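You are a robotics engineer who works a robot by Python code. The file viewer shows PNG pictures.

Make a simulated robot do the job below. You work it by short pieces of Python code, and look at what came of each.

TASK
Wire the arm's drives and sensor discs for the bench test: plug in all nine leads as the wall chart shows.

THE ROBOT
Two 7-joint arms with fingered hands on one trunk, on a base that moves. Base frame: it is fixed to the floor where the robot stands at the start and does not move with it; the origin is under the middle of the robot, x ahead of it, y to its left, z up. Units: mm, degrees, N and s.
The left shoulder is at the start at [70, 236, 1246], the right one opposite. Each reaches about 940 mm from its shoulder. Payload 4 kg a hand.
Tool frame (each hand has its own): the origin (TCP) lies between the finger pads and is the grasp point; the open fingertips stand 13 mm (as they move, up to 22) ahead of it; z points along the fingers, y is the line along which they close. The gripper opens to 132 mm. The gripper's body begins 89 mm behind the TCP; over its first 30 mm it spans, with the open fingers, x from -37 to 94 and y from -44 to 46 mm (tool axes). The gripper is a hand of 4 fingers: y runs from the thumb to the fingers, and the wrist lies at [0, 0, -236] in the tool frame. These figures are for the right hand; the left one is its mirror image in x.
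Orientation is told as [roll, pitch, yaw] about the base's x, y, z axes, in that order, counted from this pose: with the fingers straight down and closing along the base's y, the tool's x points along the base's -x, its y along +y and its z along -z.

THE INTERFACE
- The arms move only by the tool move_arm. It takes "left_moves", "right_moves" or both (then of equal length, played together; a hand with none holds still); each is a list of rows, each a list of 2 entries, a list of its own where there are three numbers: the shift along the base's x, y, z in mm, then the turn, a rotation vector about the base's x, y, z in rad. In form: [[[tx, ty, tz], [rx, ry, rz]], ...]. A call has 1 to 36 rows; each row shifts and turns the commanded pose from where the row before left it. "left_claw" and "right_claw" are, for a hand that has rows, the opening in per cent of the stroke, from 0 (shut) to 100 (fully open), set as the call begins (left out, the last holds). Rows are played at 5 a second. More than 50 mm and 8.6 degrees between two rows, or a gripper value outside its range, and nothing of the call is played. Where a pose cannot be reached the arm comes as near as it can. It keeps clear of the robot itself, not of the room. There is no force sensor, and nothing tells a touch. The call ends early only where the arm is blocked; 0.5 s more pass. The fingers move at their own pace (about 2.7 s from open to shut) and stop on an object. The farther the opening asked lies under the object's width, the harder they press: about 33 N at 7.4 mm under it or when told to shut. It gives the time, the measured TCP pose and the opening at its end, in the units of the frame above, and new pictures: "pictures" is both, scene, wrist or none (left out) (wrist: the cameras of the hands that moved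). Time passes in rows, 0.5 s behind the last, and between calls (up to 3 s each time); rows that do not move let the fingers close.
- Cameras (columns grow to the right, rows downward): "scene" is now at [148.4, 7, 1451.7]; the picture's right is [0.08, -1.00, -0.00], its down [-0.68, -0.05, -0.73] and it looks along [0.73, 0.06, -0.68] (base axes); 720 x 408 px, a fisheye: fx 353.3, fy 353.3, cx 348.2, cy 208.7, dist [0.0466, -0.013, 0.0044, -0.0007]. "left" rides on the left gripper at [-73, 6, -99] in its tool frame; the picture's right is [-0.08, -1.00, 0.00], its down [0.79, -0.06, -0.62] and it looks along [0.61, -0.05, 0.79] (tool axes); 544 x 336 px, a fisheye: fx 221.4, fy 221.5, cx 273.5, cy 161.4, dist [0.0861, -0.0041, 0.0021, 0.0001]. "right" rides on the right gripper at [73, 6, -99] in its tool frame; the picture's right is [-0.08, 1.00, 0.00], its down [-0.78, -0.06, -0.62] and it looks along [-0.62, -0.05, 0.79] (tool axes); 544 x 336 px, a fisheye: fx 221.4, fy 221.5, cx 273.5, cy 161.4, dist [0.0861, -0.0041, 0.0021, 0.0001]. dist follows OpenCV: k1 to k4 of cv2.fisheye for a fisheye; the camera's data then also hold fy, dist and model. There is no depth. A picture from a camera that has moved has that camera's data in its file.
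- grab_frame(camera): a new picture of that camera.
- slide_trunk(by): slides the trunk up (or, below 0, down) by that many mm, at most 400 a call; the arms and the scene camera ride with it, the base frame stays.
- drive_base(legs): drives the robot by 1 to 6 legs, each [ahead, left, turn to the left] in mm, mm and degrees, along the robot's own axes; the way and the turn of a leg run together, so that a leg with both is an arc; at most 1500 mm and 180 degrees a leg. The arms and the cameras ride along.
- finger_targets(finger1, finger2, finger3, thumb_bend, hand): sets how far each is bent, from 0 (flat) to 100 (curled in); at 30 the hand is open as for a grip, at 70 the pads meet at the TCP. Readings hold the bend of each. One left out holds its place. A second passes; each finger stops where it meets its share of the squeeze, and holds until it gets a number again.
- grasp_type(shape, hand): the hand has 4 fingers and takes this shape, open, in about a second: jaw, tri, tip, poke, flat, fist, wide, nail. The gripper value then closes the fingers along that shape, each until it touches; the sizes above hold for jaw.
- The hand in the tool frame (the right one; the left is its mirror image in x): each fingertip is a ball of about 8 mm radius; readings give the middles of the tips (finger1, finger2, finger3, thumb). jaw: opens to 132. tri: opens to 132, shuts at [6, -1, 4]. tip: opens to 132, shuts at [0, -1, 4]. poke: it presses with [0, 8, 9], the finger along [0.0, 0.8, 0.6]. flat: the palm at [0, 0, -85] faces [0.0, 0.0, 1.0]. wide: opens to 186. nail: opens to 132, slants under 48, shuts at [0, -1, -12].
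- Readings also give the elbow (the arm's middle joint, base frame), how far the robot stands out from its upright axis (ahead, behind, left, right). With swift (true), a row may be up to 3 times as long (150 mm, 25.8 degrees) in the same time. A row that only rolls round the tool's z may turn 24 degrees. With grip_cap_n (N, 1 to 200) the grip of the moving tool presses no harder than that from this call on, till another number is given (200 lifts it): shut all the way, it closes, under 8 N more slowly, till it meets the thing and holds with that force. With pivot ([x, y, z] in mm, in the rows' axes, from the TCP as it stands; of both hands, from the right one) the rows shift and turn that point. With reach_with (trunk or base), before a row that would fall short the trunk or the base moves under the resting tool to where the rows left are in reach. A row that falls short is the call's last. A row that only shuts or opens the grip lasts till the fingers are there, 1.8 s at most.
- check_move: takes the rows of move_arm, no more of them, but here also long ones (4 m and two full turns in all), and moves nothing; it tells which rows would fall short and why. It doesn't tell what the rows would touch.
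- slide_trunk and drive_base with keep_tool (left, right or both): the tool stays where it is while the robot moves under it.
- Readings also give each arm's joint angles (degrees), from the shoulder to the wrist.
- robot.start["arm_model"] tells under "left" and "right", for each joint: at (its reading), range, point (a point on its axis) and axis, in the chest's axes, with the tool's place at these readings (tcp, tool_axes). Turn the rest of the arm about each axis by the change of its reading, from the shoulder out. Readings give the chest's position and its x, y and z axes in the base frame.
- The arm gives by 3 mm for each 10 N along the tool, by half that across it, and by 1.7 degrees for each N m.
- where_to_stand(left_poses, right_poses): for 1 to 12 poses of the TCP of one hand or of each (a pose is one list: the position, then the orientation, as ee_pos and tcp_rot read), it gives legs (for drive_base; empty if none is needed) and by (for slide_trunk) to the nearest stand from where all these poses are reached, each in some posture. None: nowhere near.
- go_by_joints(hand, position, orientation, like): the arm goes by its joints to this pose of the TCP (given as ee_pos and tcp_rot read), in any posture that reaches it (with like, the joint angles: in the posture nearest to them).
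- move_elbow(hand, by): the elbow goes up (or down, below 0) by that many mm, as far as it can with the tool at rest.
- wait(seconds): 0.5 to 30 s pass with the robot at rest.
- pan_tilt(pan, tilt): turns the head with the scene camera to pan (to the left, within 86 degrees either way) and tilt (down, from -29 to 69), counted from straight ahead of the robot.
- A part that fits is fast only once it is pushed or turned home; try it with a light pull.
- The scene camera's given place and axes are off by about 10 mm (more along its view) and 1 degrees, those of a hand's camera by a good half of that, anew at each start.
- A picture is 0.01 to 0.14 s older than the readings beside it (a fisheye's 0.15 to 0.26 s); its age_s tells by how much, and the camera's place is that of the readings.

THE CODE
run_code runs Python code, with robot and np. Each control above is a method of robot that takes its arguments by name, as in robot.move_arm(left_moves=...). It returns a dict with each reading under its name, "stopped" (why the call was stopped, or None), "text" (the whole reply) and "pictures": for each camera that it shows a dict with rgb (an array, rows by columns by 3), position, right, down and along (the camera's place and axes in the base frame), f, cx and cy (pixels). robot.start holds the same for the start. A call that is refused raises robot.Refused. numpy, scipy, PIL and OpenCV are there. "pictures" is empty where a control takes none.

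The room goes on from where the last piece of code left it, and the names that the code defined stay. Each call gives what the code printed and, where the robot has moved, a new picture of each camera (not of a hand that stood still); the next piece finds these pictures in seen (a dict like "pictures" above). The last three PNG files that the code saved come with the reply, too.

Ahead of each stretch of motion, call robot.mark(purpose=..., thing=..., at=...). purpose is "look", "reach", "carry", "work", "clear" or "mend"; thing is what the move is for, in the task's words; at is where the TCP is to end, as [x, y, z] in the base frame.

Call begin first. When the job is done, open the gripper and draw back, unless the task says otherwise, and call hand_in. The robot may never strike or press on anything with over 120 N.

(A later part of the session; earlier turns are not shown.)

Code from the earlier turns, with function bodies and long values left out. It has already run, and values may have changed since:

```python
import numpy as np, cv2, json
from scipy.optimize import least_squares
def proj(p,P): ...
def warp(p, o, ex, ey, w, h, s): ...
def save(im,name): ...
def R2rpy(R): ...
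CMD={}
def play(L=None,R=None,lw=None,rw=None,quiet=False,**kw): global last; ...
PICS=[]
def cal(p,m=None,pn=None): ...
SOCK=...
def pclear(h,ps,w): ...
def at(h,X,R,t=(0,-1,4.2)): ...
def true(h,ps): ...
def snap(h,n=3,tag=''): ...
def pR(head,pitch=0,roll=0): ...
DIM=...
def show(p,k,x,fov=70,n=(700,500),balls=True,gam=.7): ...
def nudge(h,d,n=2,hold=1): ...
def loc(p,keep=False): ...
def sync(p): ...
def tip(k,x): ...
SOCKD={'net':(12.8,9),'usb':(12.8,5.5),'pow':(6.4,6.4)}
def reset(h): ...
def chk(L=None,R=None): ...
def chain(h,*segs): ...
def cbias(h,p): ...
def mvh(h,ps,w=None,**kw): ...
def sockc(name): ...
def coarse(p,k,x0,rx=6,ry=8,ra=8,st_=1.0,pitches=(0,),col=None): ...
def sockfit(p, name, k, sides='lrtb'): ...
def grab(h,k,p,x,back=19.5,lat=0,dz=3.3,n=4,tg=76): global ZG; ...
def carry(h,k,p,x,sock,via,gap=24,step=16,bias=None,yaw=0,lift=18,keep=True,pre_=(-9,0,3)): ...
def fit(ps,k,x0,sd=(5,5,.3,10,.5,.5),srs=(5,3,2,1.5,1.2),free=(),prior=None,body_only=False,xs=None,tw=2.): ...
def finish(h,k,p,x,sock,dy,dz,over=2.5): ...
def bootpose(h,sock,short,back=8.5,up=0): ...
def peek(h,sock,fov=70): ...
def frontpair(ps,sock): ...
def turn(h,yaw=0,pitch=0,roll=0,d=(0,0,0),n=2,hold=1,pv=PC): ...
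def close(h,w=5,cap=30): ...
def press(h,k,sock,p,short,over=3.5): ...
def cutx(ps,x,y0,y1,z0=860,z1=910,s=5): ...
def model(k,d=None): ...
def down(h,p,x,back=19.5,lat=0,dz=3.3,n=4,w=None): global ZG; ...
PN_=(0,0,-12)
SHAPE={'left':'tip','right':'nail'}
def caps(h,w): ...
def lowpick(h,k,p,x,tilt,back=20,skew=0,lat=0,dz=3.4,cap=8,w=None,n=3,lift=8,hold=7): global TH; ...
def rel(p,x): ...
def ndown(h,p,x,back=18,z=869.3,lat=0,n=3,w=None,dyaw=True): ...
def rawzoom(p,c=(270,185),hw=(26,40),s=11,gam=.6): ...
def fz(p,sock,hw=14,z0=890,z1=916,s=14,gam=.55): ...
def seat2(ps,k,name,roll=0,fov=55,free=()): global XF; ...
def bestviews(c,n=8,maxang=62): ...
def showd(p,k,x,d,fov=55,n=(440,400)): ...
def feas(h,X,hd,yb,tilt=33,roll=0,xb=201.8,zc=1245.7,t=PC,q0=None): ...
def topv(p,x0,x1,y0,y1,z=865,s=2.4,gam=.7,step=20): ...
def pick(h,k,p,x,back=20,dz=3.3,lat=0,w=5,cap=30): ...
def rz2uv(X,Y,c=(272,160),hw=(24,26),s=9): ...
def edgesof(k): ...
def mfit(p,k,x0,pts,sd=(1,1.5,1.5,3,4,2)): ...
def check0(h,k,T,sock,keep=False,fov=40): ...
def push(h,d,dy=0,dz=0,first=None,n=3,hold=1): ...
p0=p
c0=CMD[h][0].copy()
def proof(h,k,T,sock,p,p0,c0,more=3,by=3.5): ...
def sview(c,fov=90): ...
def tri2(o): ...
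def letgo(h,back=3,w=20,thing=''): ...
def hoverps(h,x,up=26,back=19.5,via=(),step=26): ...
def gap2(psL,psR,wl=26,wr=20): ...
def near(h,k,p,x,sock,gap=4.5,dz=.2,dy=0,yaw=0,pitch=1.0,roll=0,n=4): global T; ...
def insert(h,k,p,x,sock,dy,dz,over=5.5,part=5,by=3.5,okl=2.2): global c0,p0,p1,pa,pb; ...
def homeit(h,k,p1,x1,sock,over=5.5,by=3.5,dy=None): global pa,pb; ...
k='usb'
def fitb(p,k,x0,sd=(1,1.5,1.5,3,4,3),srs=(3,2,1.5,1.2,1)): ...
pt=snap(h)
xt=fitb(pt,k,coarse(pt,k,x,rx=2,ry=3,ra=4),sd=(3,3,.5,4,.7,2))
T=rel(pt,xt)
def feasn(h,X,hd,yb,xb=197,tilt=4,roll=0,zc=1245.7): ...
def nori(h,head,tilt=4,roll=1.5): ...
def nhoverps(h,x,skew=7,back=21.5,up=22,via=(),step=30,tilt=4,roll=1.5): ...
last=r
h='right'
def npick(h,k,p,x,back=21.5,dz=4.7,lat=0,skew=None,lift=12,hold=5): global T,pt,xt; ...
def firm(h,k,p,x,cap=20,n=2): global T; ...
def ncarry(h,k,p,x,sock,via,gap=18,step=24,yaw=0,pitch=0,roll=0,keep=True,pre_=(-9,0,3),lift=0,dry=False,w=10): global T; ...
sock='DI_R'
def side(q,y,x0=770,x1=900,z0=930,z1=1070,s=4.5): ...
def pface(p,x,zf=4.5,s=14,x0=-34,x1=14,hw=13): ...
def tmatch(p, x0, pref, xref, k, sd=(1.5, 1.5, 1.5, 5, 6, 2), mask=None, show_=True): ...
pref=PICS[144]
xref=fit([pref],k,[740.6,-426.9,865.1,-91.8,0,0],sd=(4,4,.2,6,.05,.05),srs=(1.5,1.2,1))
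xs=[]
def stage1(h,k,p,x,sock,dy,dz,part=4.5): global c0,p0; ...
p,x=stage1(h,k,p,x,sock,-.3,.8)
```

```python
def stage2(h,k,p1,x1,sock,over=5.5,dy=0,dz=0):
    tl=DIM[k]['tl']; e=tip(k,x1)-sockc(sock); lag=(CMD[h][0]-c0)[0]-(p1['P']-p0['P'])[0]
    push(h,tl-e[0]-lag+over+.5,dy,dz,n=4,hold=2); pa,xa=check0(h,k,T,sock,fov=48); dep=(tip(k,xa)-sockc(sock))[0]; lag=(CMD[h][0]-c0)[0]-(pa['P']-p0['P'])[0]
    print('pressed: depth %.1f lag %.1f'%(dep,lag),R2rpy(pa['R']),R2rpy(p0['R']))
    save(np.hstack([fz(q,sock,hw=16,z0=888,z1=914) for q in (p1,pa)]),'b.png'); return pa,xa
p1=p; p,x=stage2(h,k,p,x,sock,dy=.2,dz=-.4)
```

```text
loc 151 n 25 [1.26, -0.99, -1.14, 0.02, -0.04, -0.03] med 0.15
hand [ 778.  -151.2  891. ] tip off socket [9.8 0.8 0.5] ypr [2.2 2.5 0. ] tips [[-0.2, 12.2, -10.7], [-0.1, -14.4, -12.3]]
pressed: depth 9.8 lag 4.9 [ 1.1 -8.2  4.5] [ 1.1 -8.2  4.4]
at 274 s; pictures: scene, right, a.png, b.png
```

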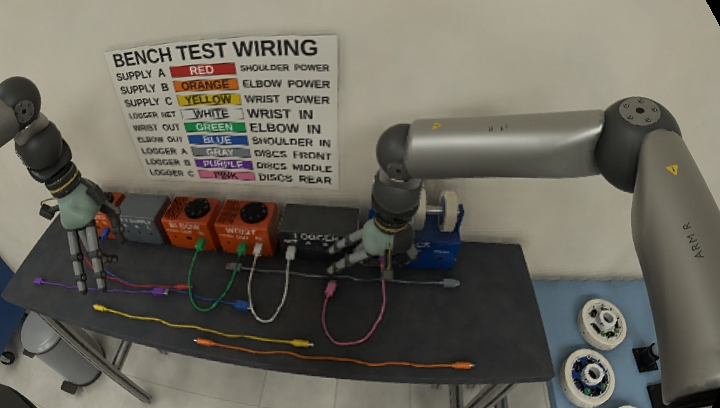

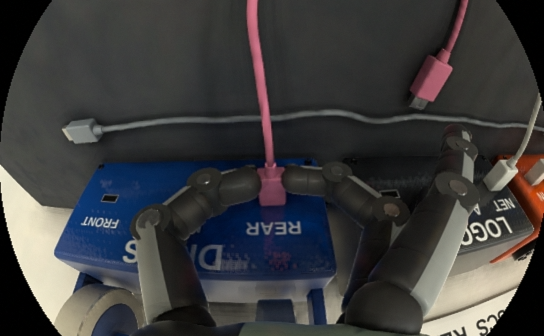

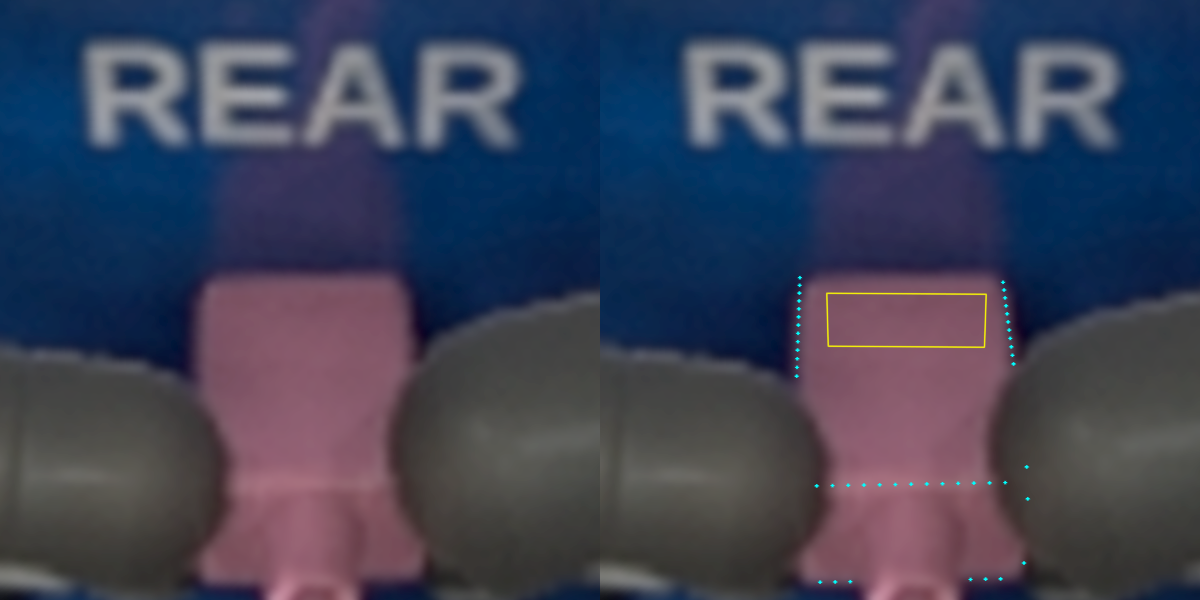

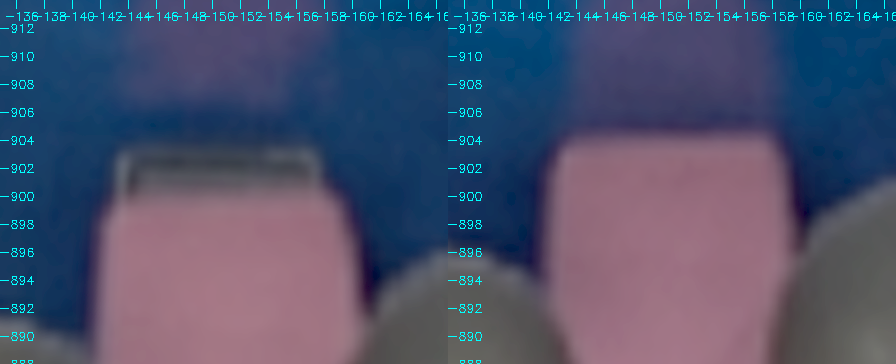

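```python
def tug(h,k,pa,sock,by=3.2,extra=0):
    if extra: push(h,extra,n=1,hold=0)
    lag=(CMD[h][0]-c0)[0]-(pa['P']-p0['P'])[0]
    mvh(h,nudge(h,(-lag-by,0,0),3,1),quiet=True); pb,xb=check0(h,k,T,sock,fov=48); print('pull: hand moved %.1f of %.1f'%(pb['P'][0]-pa['P'][0],-lag-by))
    save(np.hstack([fz(q,sock,hw=16,z0=888,z1=914) for q in (pa,pb)]),'b.png'); return pb,xb
pa=p; p,x=tug(h,k,pa,sock)
```

```text
loc 152 n 25 [0.3, -0.71, -0.69, 0.02, 0.02, -0.05] med 0.14
hand [ 776.9 -151.2  890.9] tip off socket [8.7 0.7 0.5] ypr [2.  2.8 0. ] tips [[-0.2, 12.2, -10.7], [-0.1, -14.4, -12.3]]
pull: hand moved -1.1 of -8.1
at 276 s; pictures: scene, a.png, b.png
```

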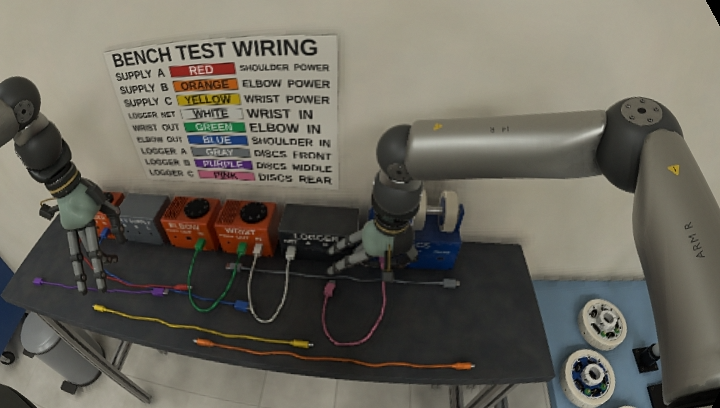

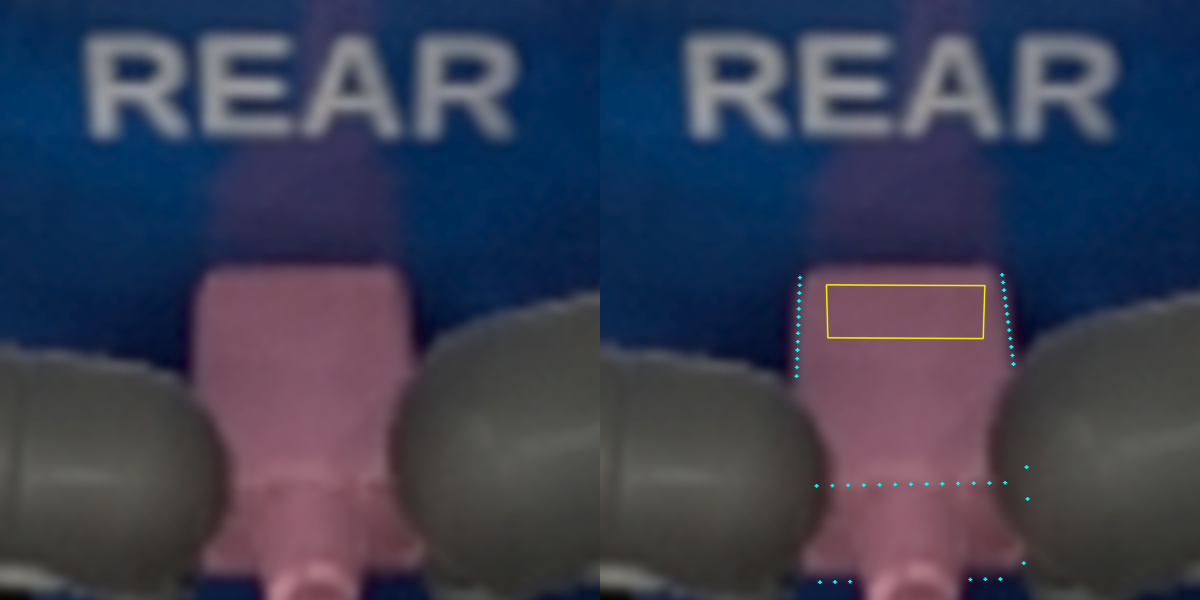

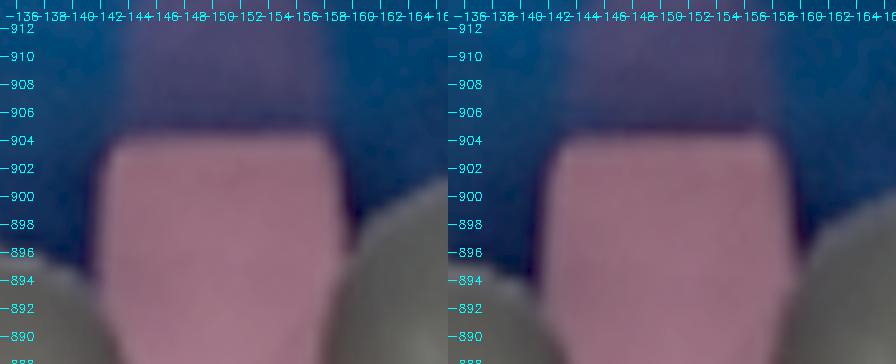

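```python
xl=fit([p],k,coarse(p,k,[752,-66,865.1,-20,0,0],rx=10,ry=10,ra=16),sd=(5,5,.3,8,.5,.5),srs=(2,1.5,1.2))
save(np.hstack([show(p,k,xl,80,(500,500),False)]),'a.png')
sc=snap('scene'); save(topv(sc,560,810,-330,200,z=864,s=2.5),'b.png')
```

```text
fit usb [745.4, -51.9, 864.8, -8.7, 0.1, -0.3] sd [0.2, 0.3, 0.3, 0.7, 0.5, 0.4] inl 0.75
at 276 s; pictures: a.png, b.png
```

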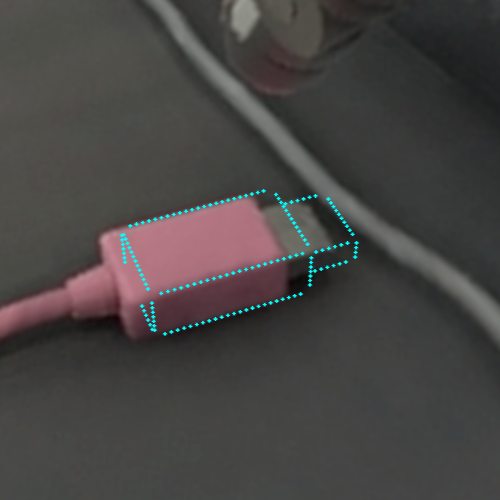

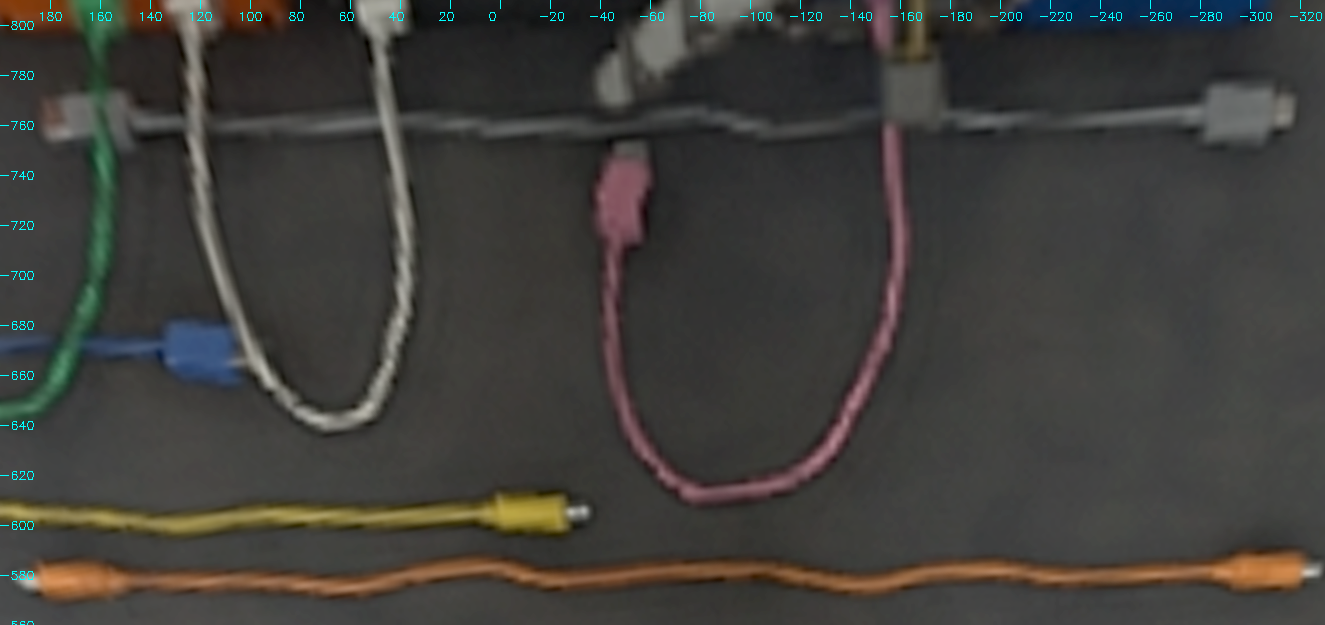

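```python
xl=fit([p],k,[742.3,-51.5,864.9,-9,0,0],sd=(5,5,.3,8,.5,.5),srs=(2,1.5,1.2)); print(PICS[144]['tips'])
letgo('right',3,25)
P_,R_=CMD['right']
psR=chain('right',([(P_+[-10,0,24],R_)],13),([at('right',(735,-200,965),nori('right',3,8),PN_),at('right',(715,-440,975),nori('right',0,8),PN_)],40))
r=robot.grasp_type(shape='nail',hand='left'); SHAPE['left']='nail'; last=r
h='left'; THING='pink lead, left plug'
psL,G=nhoverps(h,xl,skew=8,via=[at(h,(690,120,985),nori(h,-45,6),PN_),at(h,(715,-25,945),nori(h,-18,4),PN_)],step=36,up=30); psL+=[psL[-1]]*2
print(len(psL),len(psR)); pclear('left',true('left',psL),26); pclear('right',true('right',psR),26); print(gap2(psL,psR,50,26)); print(chk(L=psL,R=psR))
```

```text
fit usb [741.7, -51.0, 864.5, -9.0, 0.5, -0.2] sd [0.2, 0.2, 0.2, 0.5, 0.4, 0.4] inl 0.81
[[ 22.9 102.9 -11.6]
 [ -0.3  21.1 -10.5]
 [-23.3 100.8 -10.7]
 [  0.1 -21.7 -11.8]]
opened to 26.6 [1.0, 68.0, 1.0, 51.0]
16 10
clear (box,table) {'thumb': (50.5, 28.7), 'finger': (75.9, 30.6), 'rear': (105.9, 31.6), 'front': (63.3, 34.8), 'cam': (143.7, 108.4), 'palm': (48.9, 110.7)}
clear (box,table) {'thumb': (14.8, 44.8), 'finger': (20.9, 46.5), 'rear': (50.1, 45.5), 'front': (4.7, 52.1), 'cam': (103.3, 117.9), 'palm': (0.3, 127.1)}
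[352. 305. 273. 248. 240. 233. 228. 225. 225. 228. 196. 178. 181. 185. 185. 185.]
True
at 278 s; pictures: scene, right, left
```

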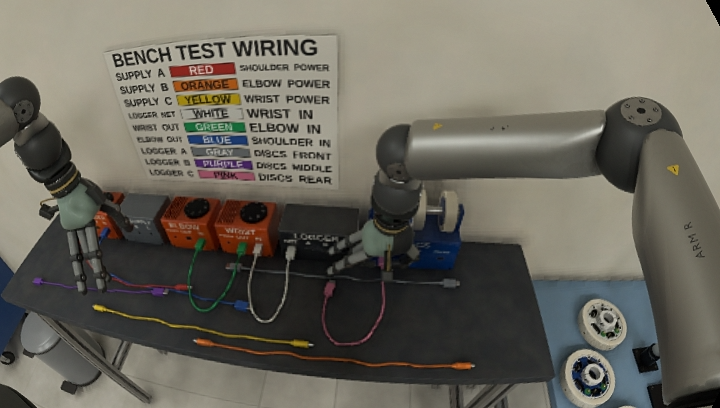

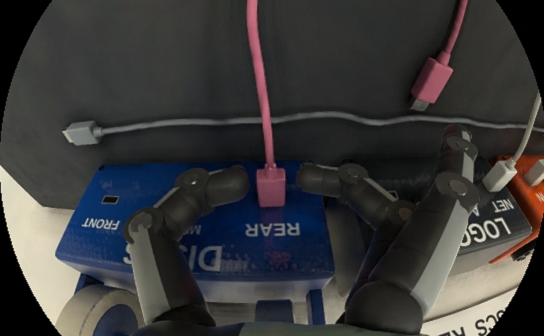

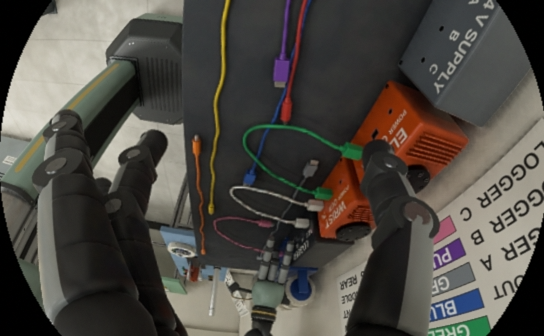

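```python
robot.mark(purpose='reach',thing=THING,at=list(G+[0,0,-12]))
play(L=psL,R=psR,lw=25)
def npre(h,k,x0,rx=6,ry=6,ra=6,z=None):
    global pref,xref
    p=snap(h); loc(p); sync(p); cbias(h,p); z=z or (866.2 if k=='pow' else 865.1)
    x=fit([p],k,coarse(p,k,np.r_[x0[:2],z,x0[3],0,x0[5] if k=='pow' else 0],rx=rx,ry=ry,ra=ra),sd=(4,4,.3,6,.3,20 if k=='pow' else .5),srs=(1.5,1.2,1)); rel(p,x); print('pinch',p['P']+p['R']@np.array(PN_,float),p['tips'][[1,3]].tolist())
    pref,xref=p,x.copy(); save(show(p,k,x,90,(900,560)),'a.png'); return p,x
p,x=npre(h,k,xl)
```

```text
t 282.1 stopped None base [196.7, -129.6, 0.1] chest [203.6, -129.4, 1246.7]
left [720.8, -50.4, 886.3] [1.4, 4.3, 162.9] w 23.7 q [104.2, 21.0, -118.2, 102.2, -61.6, 4.9, 63.1]
right [719.5, -442.3, 962.3] [1.3, -8.2, 0.0] w 26.3 q [119.9, 55.3, -124.8, 113.0, -68.8, 5.4, 54.8]
 err left [-1.2 -2.1  0.9] [ 0.  -0.3 -0.2] None
 err right [ 2.  -2.1 -0.2] [-0.2 -0.2  0.2] None
loc 154 n 19 [-1.1, -0.46, 0.8, 0.06, -0.02, 0.03] med 0.15
bias [-1.3 -2.3  0.6]
fit usb [740.9, -51.3, 864.8, -8.9, -0.3, -0.2] sd [0.2, 0.1, 0.3, 0.2, 0.3, 0.5] inl 0.87
pinch in plug frame [-21.1  -2.   33. ] plug ypr with hand upright [ 8.3 -4.2  1.7]
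pinch [720.  -50.  897.9] [[0.1, 20.3, -10.6], [0.6, -21.7, -14.0]]
at 282 s; pictures: scene, right, left, a.png
```

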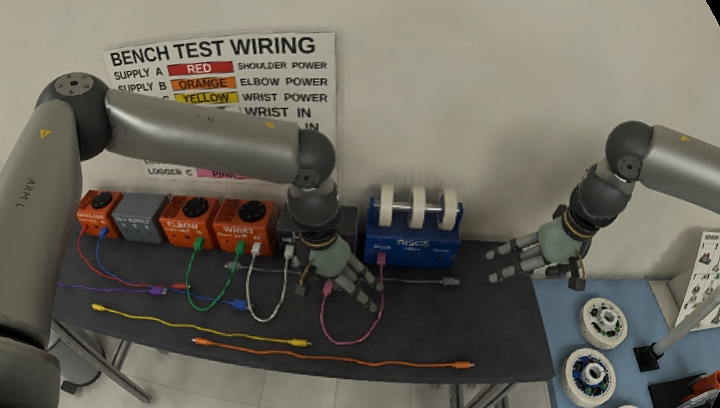

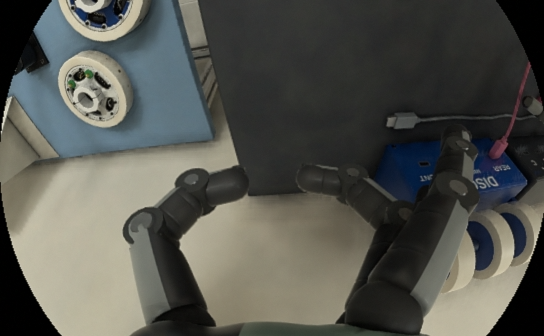

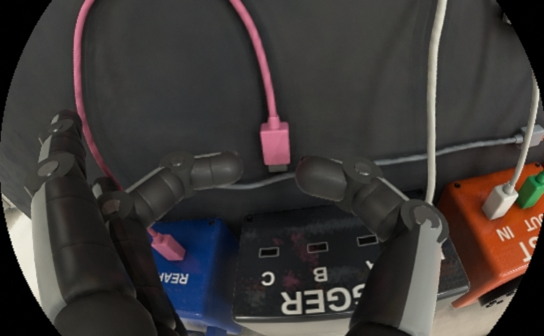

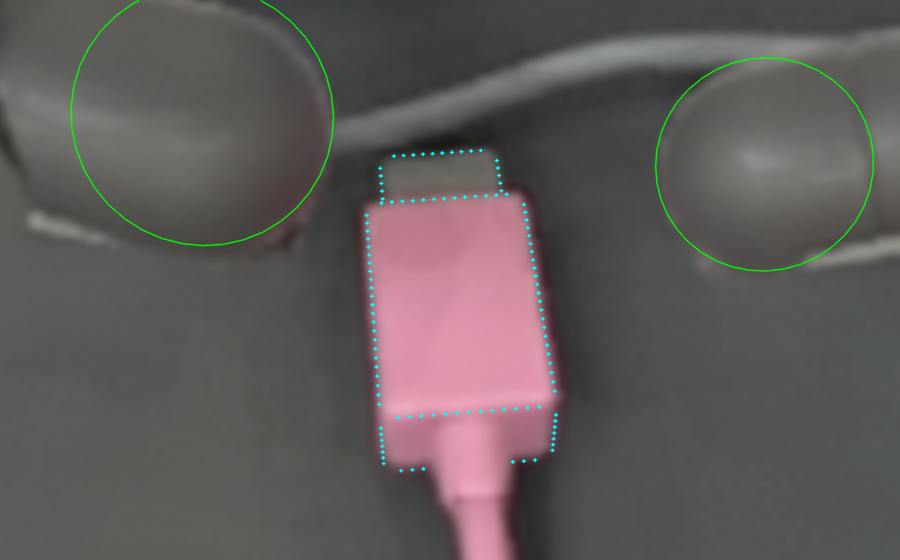

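```python
p,x=npick(h,k,p,x,back=21.2,lift=14)
p,x=firm(h,k,p,x)
xm=tmatch(p,x,pref,xref,k); rel(p,xm)
```

```text
down by [ -0.    2.  -28.4] turn 0
12.8 [10.0, 72.0, 16.0, 55.0]
loc 155 n 3 [-0.23, -0.84, -0.48, 0.06, 0.05, 0.02] med 0.19
fit usb [741.2, -50.2, 866.6, -10.0, -4.1, -2.0] sd [0.4, 0.1, 0.4, 0.3, 0.4, 0.8] inl 0.92
pinch in plug frame [-21.8  -0.9   3.3] plug ypr with hand upright [ 7.4 -7.9  0.6]
12.3 [13.0, 72.0, 23.0, 55.0]
loc 156 n 11 [0.86, -0.05, 0.51, 0.01, 0.05, -0.03] med 0.16
fit usb [741.5, -47.5, 877.0, -9.9, -2.9, -0.7] sd [0.4, 0.1, 0.3, 0.3, 0.4, 0.8] inl 0.94
pinch in plug frame [-21.8  -0.9   3.5] plug ypr with hand upright [ 7.4 -6.9  1.2]
10.4 [18.0, 73.0, 25.0, 55.0]
[[-23.3, 102.9, -12.7], [0.3, 11.8, -11.0], [23.0, 101.6, -12.1], [-0.4, -16.4, -12.9]] [1.0, 73.0, 1.0, 55.0]
loc 157 n 11 [0.35, 0.04, 0.09, -0.02, 0.07, 0.05] med 0.17
fit usb [740.8, -49.2, 878.0, -13.7, -3.8, 0.5] sd [0.5, 0.1, 0.4, 0.3, 0.4, 0.8] inl 0.84
pinch in plug frame [-21.2  -1.    2.5] plug ypr with hand upright [ 3.6 -7.8  2.1]
bias [-1.1  0.5 -1.1]
tmatch [743.6 -49.8 876.9 -12.5   5.8   4.8] rms 0.261
pinch in plug frame [-23.3  -0.6   7.4] plug ypr with hand upright [4.5 1.7 6.5]
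at 288 s; pictures: scene, left, a.png
```

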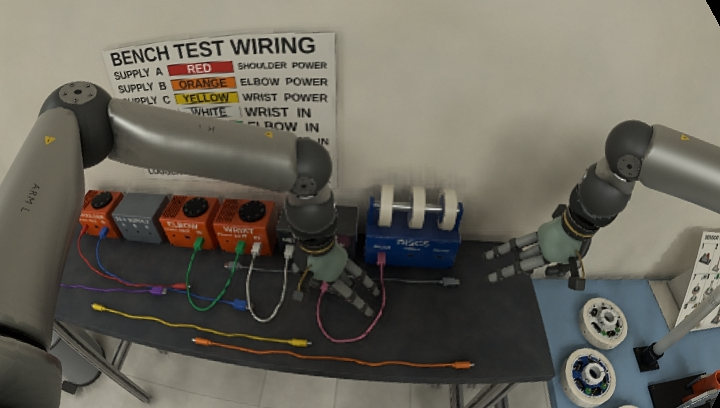

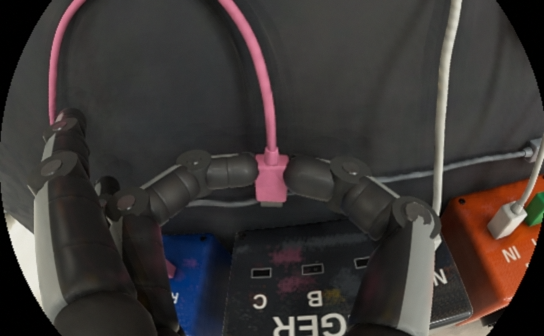

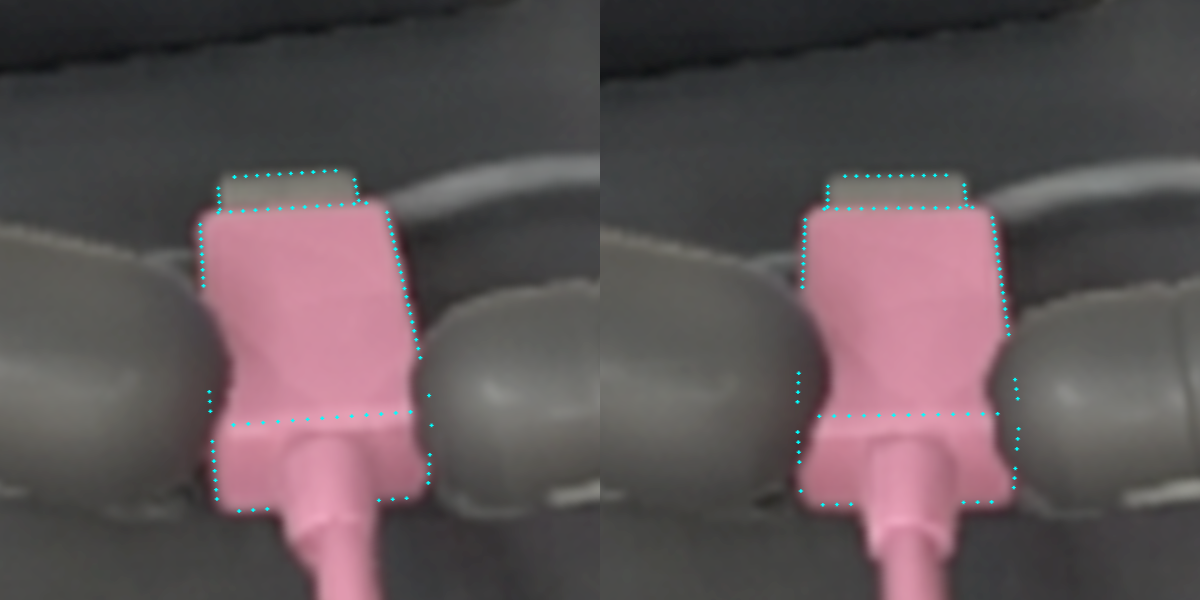

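```python
sock='LO_C'
p,x=ncarry(h,k,p,x,sock,[((722,-48,912),-15,5),((733,-64,917),-9,6)],gap=16,yaw=-2,pitch=-1,step=14,pre_=(-8,0,7))
sockfit(p,sock,k); save(np.hstack([fz(p,n_,hw=12,z0=892,z1=908,s=18) for n_ in ('LO_C',)]),'b.png')
```

```text
clear (box,table) {'thumb': (32.7, 24.3), 'finger': (38.6, 25.8), 'rear': (69.8, 26.8), 'front': (24.3, 30.4), 'cam': (121.6, 103.2), 'palm': (28.4, 106.2)}
8 rows; end [  1.7   7.  174.7]
clear (box,table) {'thumb': (8.0, 32.8), 'finger': (13.9, 34.4), 'rear': (45.1, 34.7), 'front': (-0.4, 40.3), 'cam': (97.4, 107.8), 'palm': (10.3, 114.9)}
t 289.4 stopped None base [196.7, -129.6, 0.1] chest [204.6, -130.5, 1247.8]
left [754.9, -71.3, 890.8] [1.4, 6.8, 174.6] w 106.7 q [102.7, 17.0, -116.2, 95.7, -63.0, 3.5, 73.0]
 err left [-0.4  0.  -1.3] [ 0.3  0.1 -0.1] None
loc 158 n 16 [0.14, -0.58, 1.0, 0.06, -0.03, 0.09] med 0.12
fit usb [773.4, -70.0, 899.1, -2.8, -0.6, 0.2] sd [0.4, 0.1, 0.3, 0.3, 0.4, 0.8] inl 0.91
pinch in plug frame [-21.2  -1.1   2.9] plug ypr with hand upright [ 2.7 -7.3  1.8]
hand [753.5 -70.5 890.3] tip off socket [-16.6  -0.1  -0.9] ypr [-2.8 -0.6  0.2]  | unrefitted [-16.6   0.2  -0.9]
LO_C edges l 6.45 r -5.95 t 2.05 b -2.75 -> y -70.15 z 899.55
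at 290 s; pictures: scene, left, a.png, b.png
```

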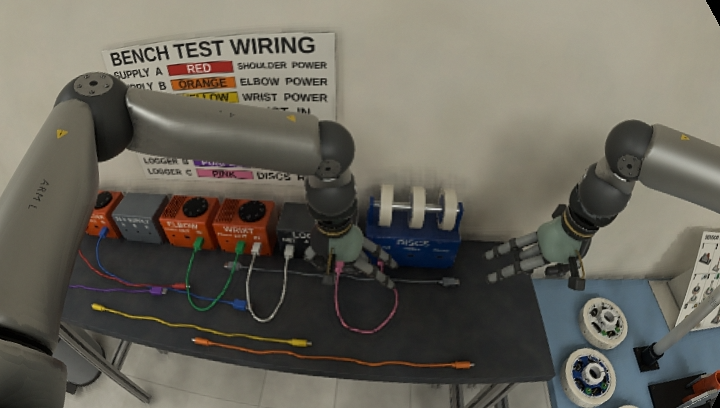

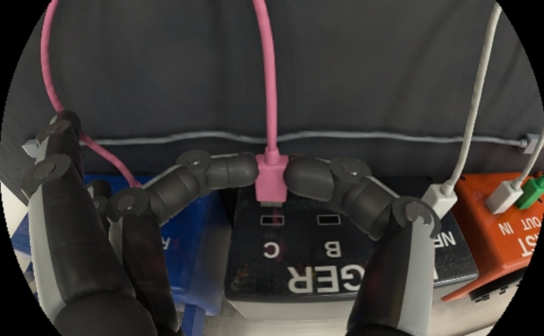

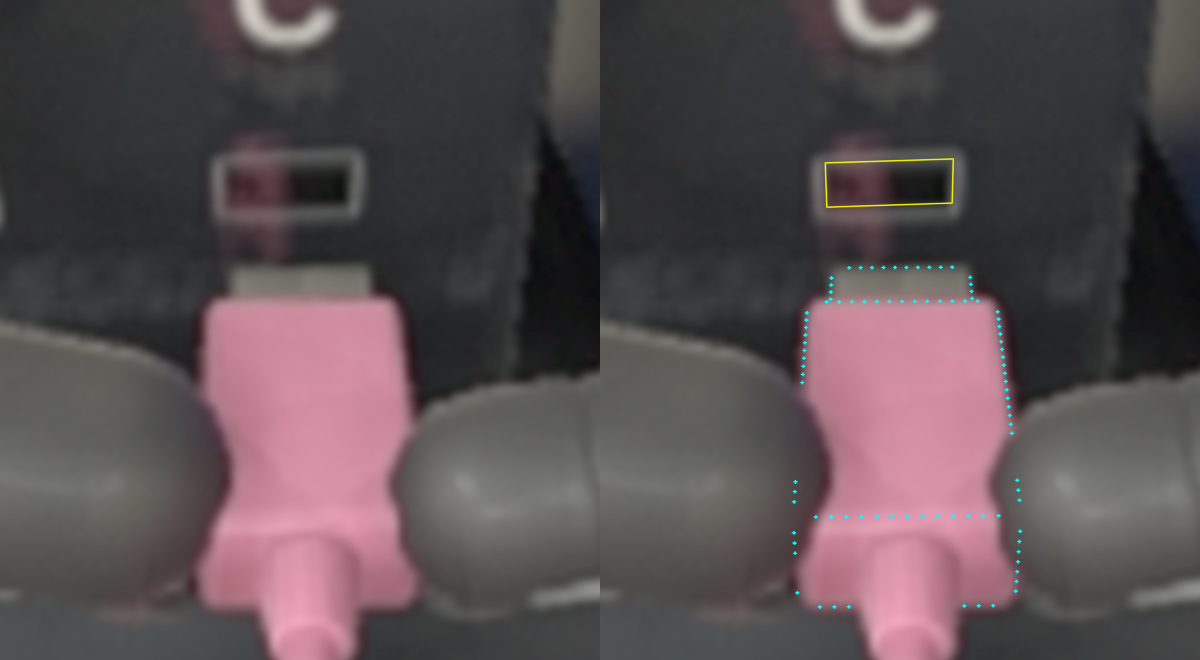

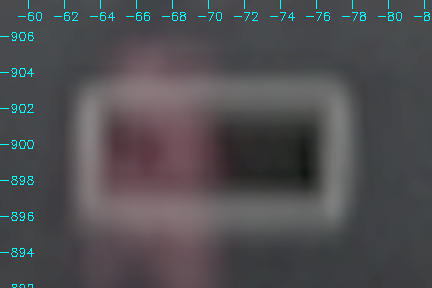

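```python
SOCK['LO_C']=-70.2
p,x=near(h,k,p,x,sock,gap=3,dz=-.3,yaw=-3.3,pitch=0,roll=0)
```

```text
loc 159 n 13 [0.1, -0.16, 0.41, -0.01, -0.03, -0.03] med 0.1
hand [766.9 -70.6 890.8] tip off socket [-3.4 -0.5  0.2] ypr [-3.4  0.6 -0.1] tips [[0.3, 11.8, -11.0], [-0.4, -16.4, -12.9]]
at 291 s; pictures: scene, left, a.png
```

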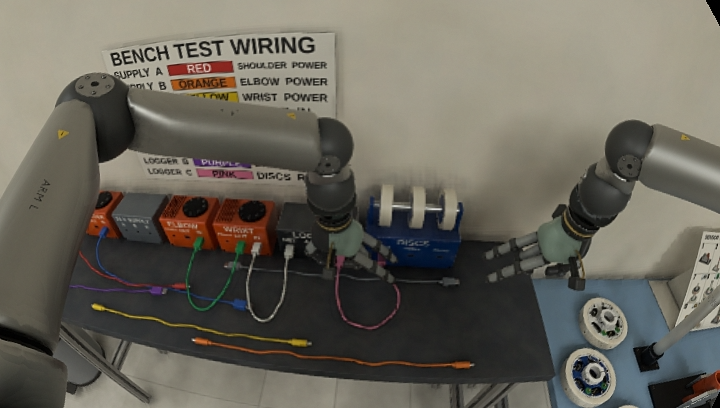

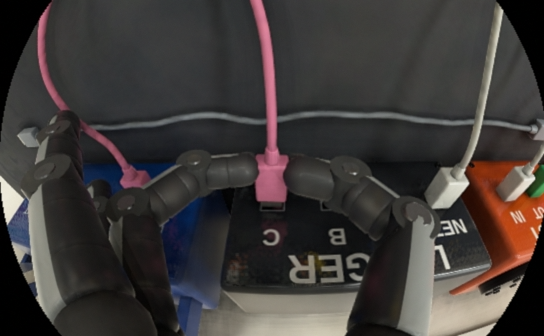

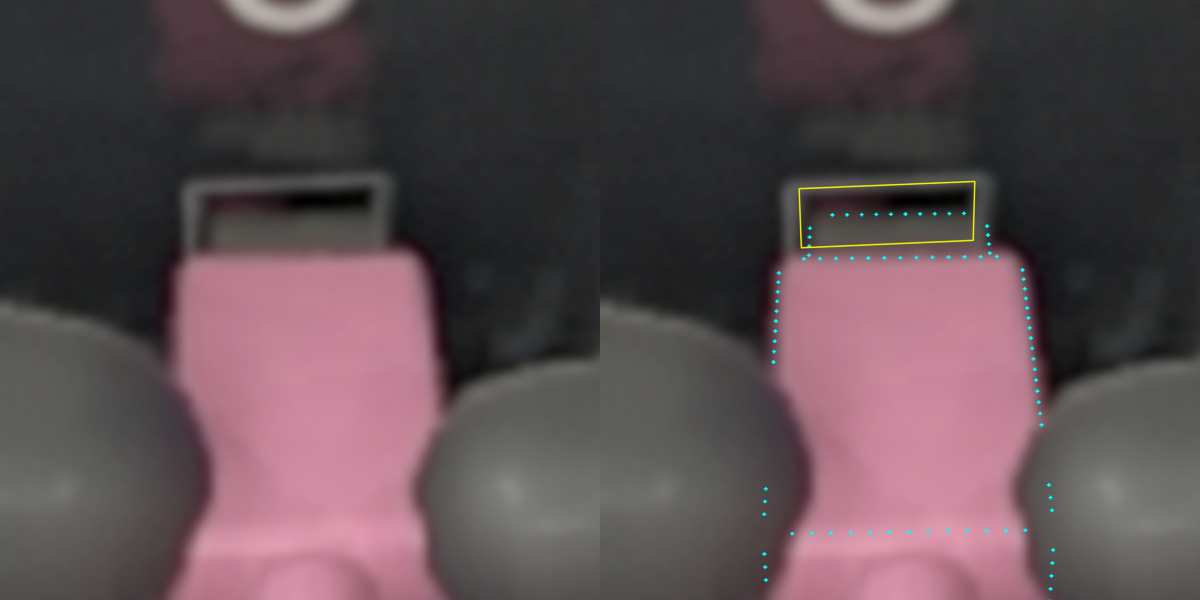

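```python
p,x=stage1(h,k,p,x,sock,.4,-.4); p1=p
if (tip(k,x)-sockc(sock))[0]>2.0: p,x=stage2(h,k,p,x,sock,dy=-.2)
```

```text
loc 160 n 10 [-0.43, -1.24, 0.14, 0.07, 0.02, 0.01] med 0.14
hand [772.1 -70.  891.2] tip off socket [1.8 0.1 0.5] ypr [-3.4  0.3 -0.1] tips [[0.3, 11.8, -11.0], [-0.4, -16.4, -12.9]]
entered: advanced 5.2 of 7.9 [204.2, -130.6, 1246.9]
at 292 s; pictures: scene, left, a.png
```

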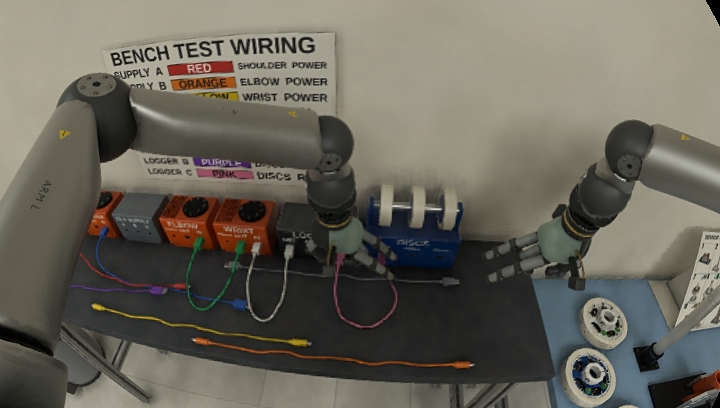

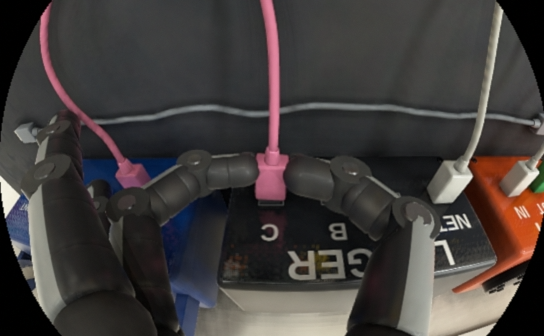

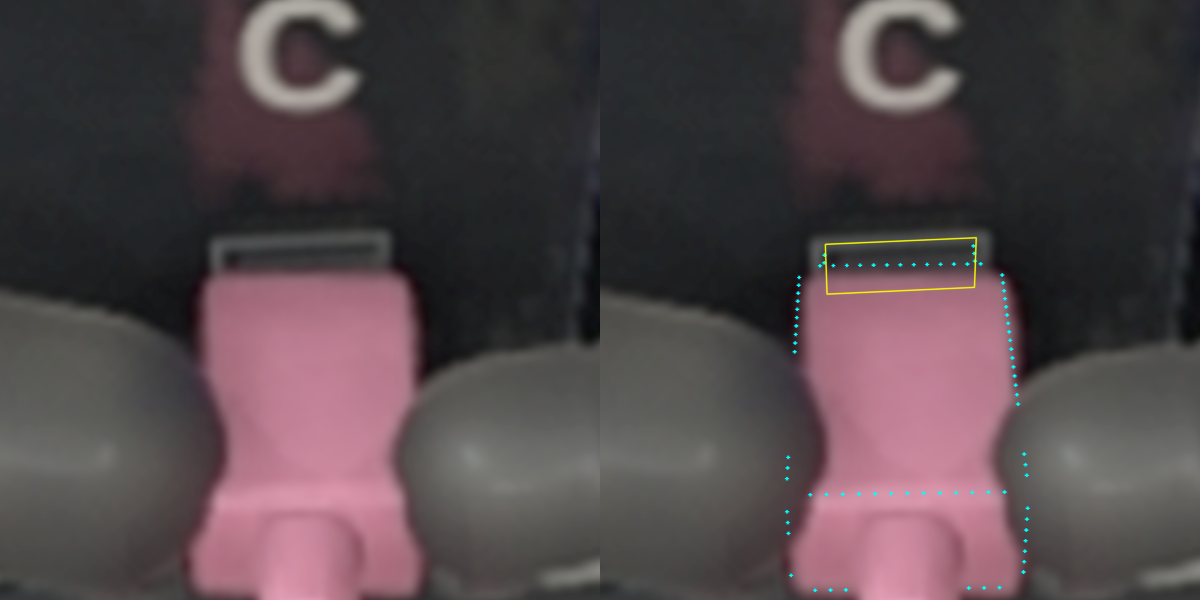

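```python
save(np.hstack([fz(q,s_,hw=14,z0=890,z1=908,s=16) for q,s_ in ((PICS[159],sock),(p,sock),(PICS[150],'DI_R'))]),'a.png'); print(cal(p)['position'],cal(PICS[150])['position'])
xf=fit([p],k,x,sd=(1,1,1,3,4,2),srs=(2,1.5,1.2,1),body_only=True); print(tip(k,xf)-sockc(sock))
```

```text
[693.5 -62.  973.5] [ 674.4 -152.5  979.5]
fit usb [791.2, -70.2, 899.6, -5.9, -2.4, -0.4] sd [0.6, 0.2, 0.4, 0.7, 0.7, 1.1] inl 0.80
[ 1.2 -0.9 -0.7]
at 292 s; pictures: a.png
```

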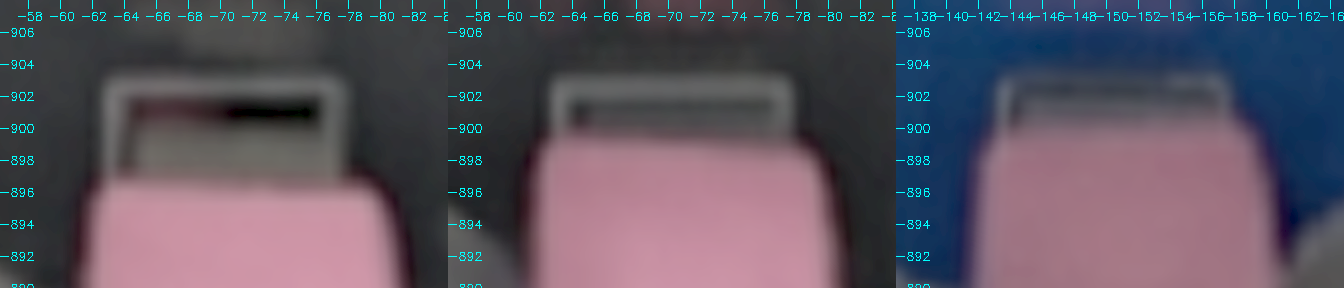

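```python
P_,R_=CMD[h]
mvh(h,[(P_+[-.5,.8,-.5],R_),(P_+[1.5,.8,-.6],R_),(P_+[3.5,.6,-.6],R_),(P_+[3.5,.6,-.6],R_)],quiet=True)
p,x=check0(h,k,T,sock,fov=48); print('lag',(CMD[h][0]-c0)[0]-(p['P']-p0['P'])[0])
xf=fit([p],k,x,sd=(1,1,1,3,4,2),srs=(2,1.5,1.2,1),body_only=True); print(tip(k,xf)-sockc(sock))
save(np.hstack([fz(q,sock,hw=14,z0=890,z1=908,s=16) for q in (p1,p)]),'b.png')
```

```text
loc 161 n 11 [-1.14, -1.08, -0.23, 0.06, -0.02, 0.03] med 0.13
hand [773.8 -69.8 890.1] tip off socket [ 3.6  0.2 -0.6] ypr [-3.4  0.3 -0.1] tips [[0.3, 11.8, -11.0], [-0.4, -16.4, -12.9]]
lag 4.479243432061139
fit usb [793.2, -69.9, 898.8, -4.7, -1.5, 0.0] sd [0.6, 0.2, 0.4, 0.7, 0.5, 1.2] inl 0.80
[ 3.2 -0.4 -1.4]
at 293 s; pictures: scene, a.png, b.png
```

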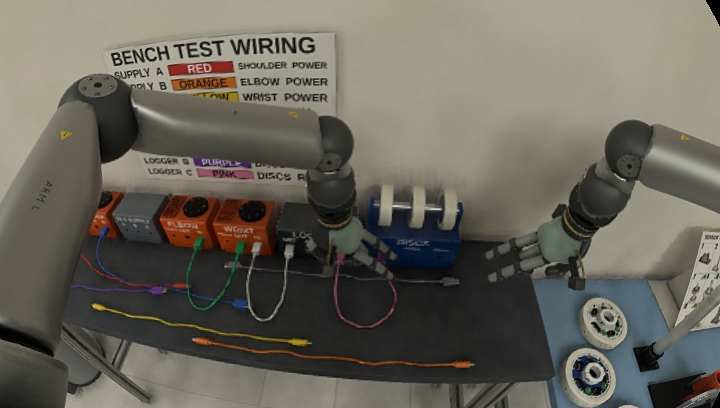

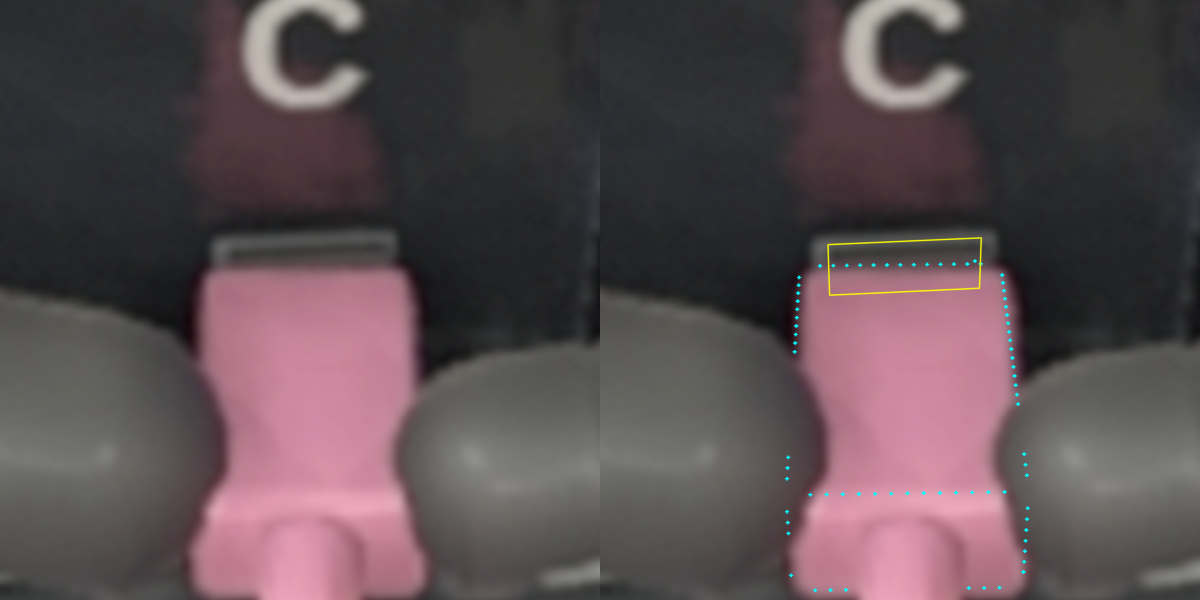

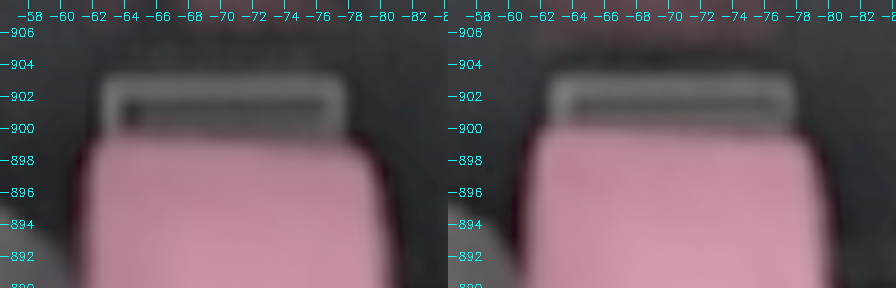

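```python
p1=p; p,x=stage2(h,k,p,x,sock,over=6.5,dy=-.3,dz=.3)
```

```text
loc 162 n 10 [-0.45, -1.64, -0.23, 0.09, 0.01, 0.06] med 0.19
hand [779.8 -69.7 890.8] tip off socket [9.5 0.3 0. ] ypr [-3.5  0.2 -0.1] tips [[0.3, 11.8, -11.0], [-0.4, -16.4, -12.9]]
pressed: depth 9.5 lag 6.2 [  1.6   7.5 174. ] [  1.6   7.9 174.1]
at 294 s; pictures: scene, left, a.png, b.png
```

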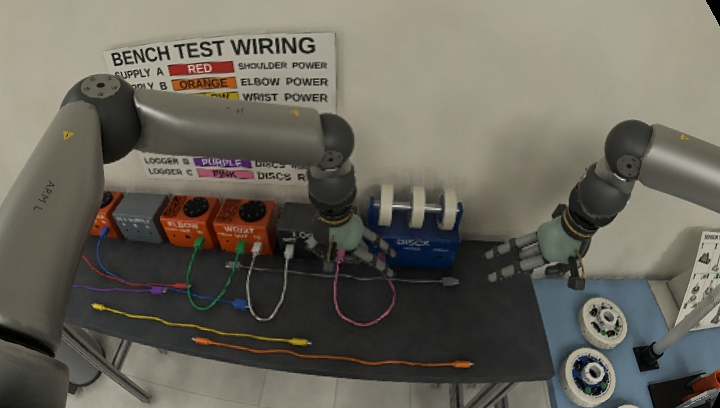

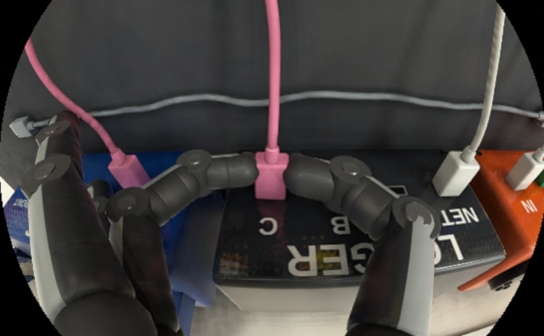

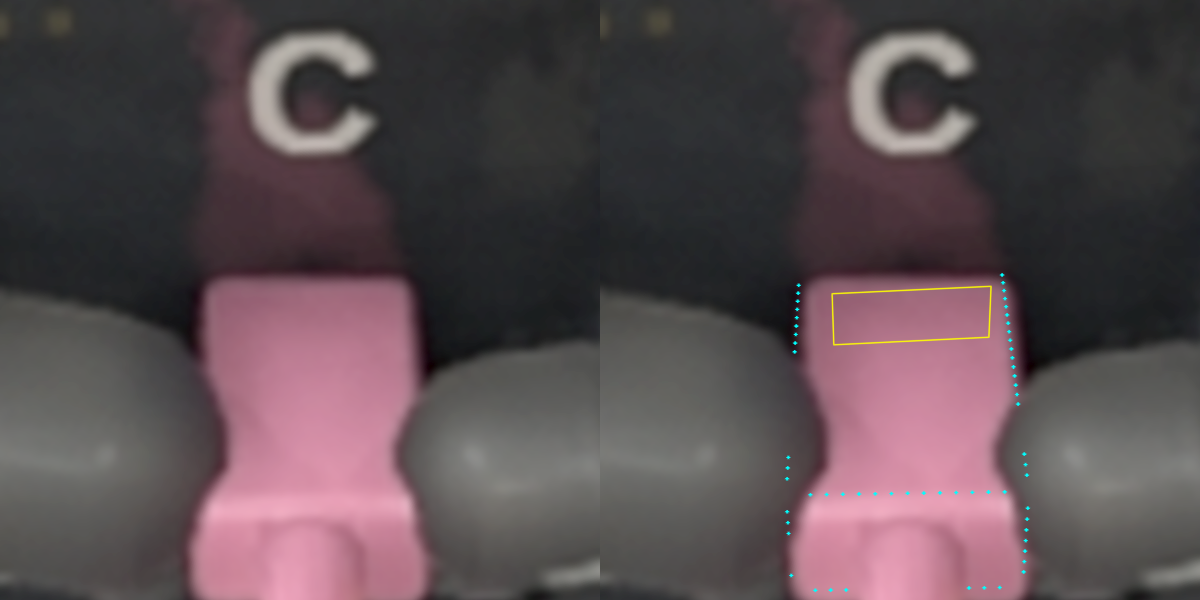

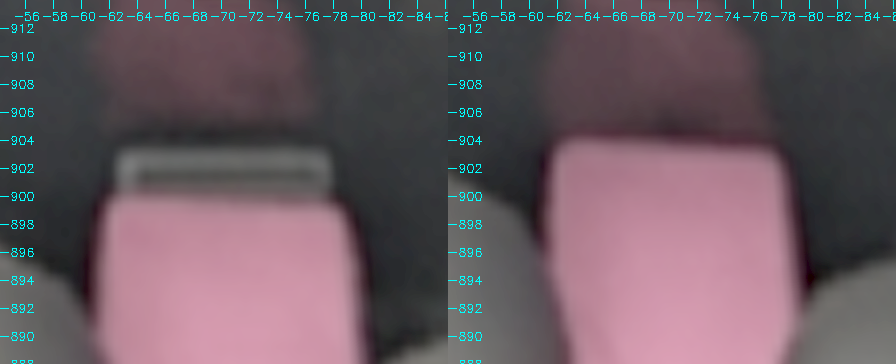

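```python
mvh(h,nudge(h,(.8,-2.2,0),2,1),quiet=True); pa,xa=check0(h,k,T,sock,fov=48)
p1=p; p,x=tug(h,k,pa,sock)
save(np.hstack([fz(q,sock,hw=16,z0=888,z1=914) for q in (p1,pa,p)]),'b.png')
```

```text
loc 163 n 10 [0.39, -1.33, 1.18, 0.09, -0.05, -0.03] med 0.13
hand [780.6 -70.  890.6] tip off socket [10.4  0.  -0.2] ypr [-3.4  0.2 -0. ] tips [[0.3, 11.8, -11.0], [-0.4, -16.4, -12.9]]
loc 164 n 11 [-0.21, -0.62, 1.14, 0.05, -0.03, 0.06] med 0.12
hand [780.  -70.4 891.1] tip off socket [ 9.6 -0.3  0.5] ypr [-3.1  0.7 -0.1] tips [[0.3, 11.8, -11.0], [-0.4, -16.4, -12.9]]
pull: hand moved -0.7 of -9.3
at 296 s; pictures: scene, a.png, b.png
```

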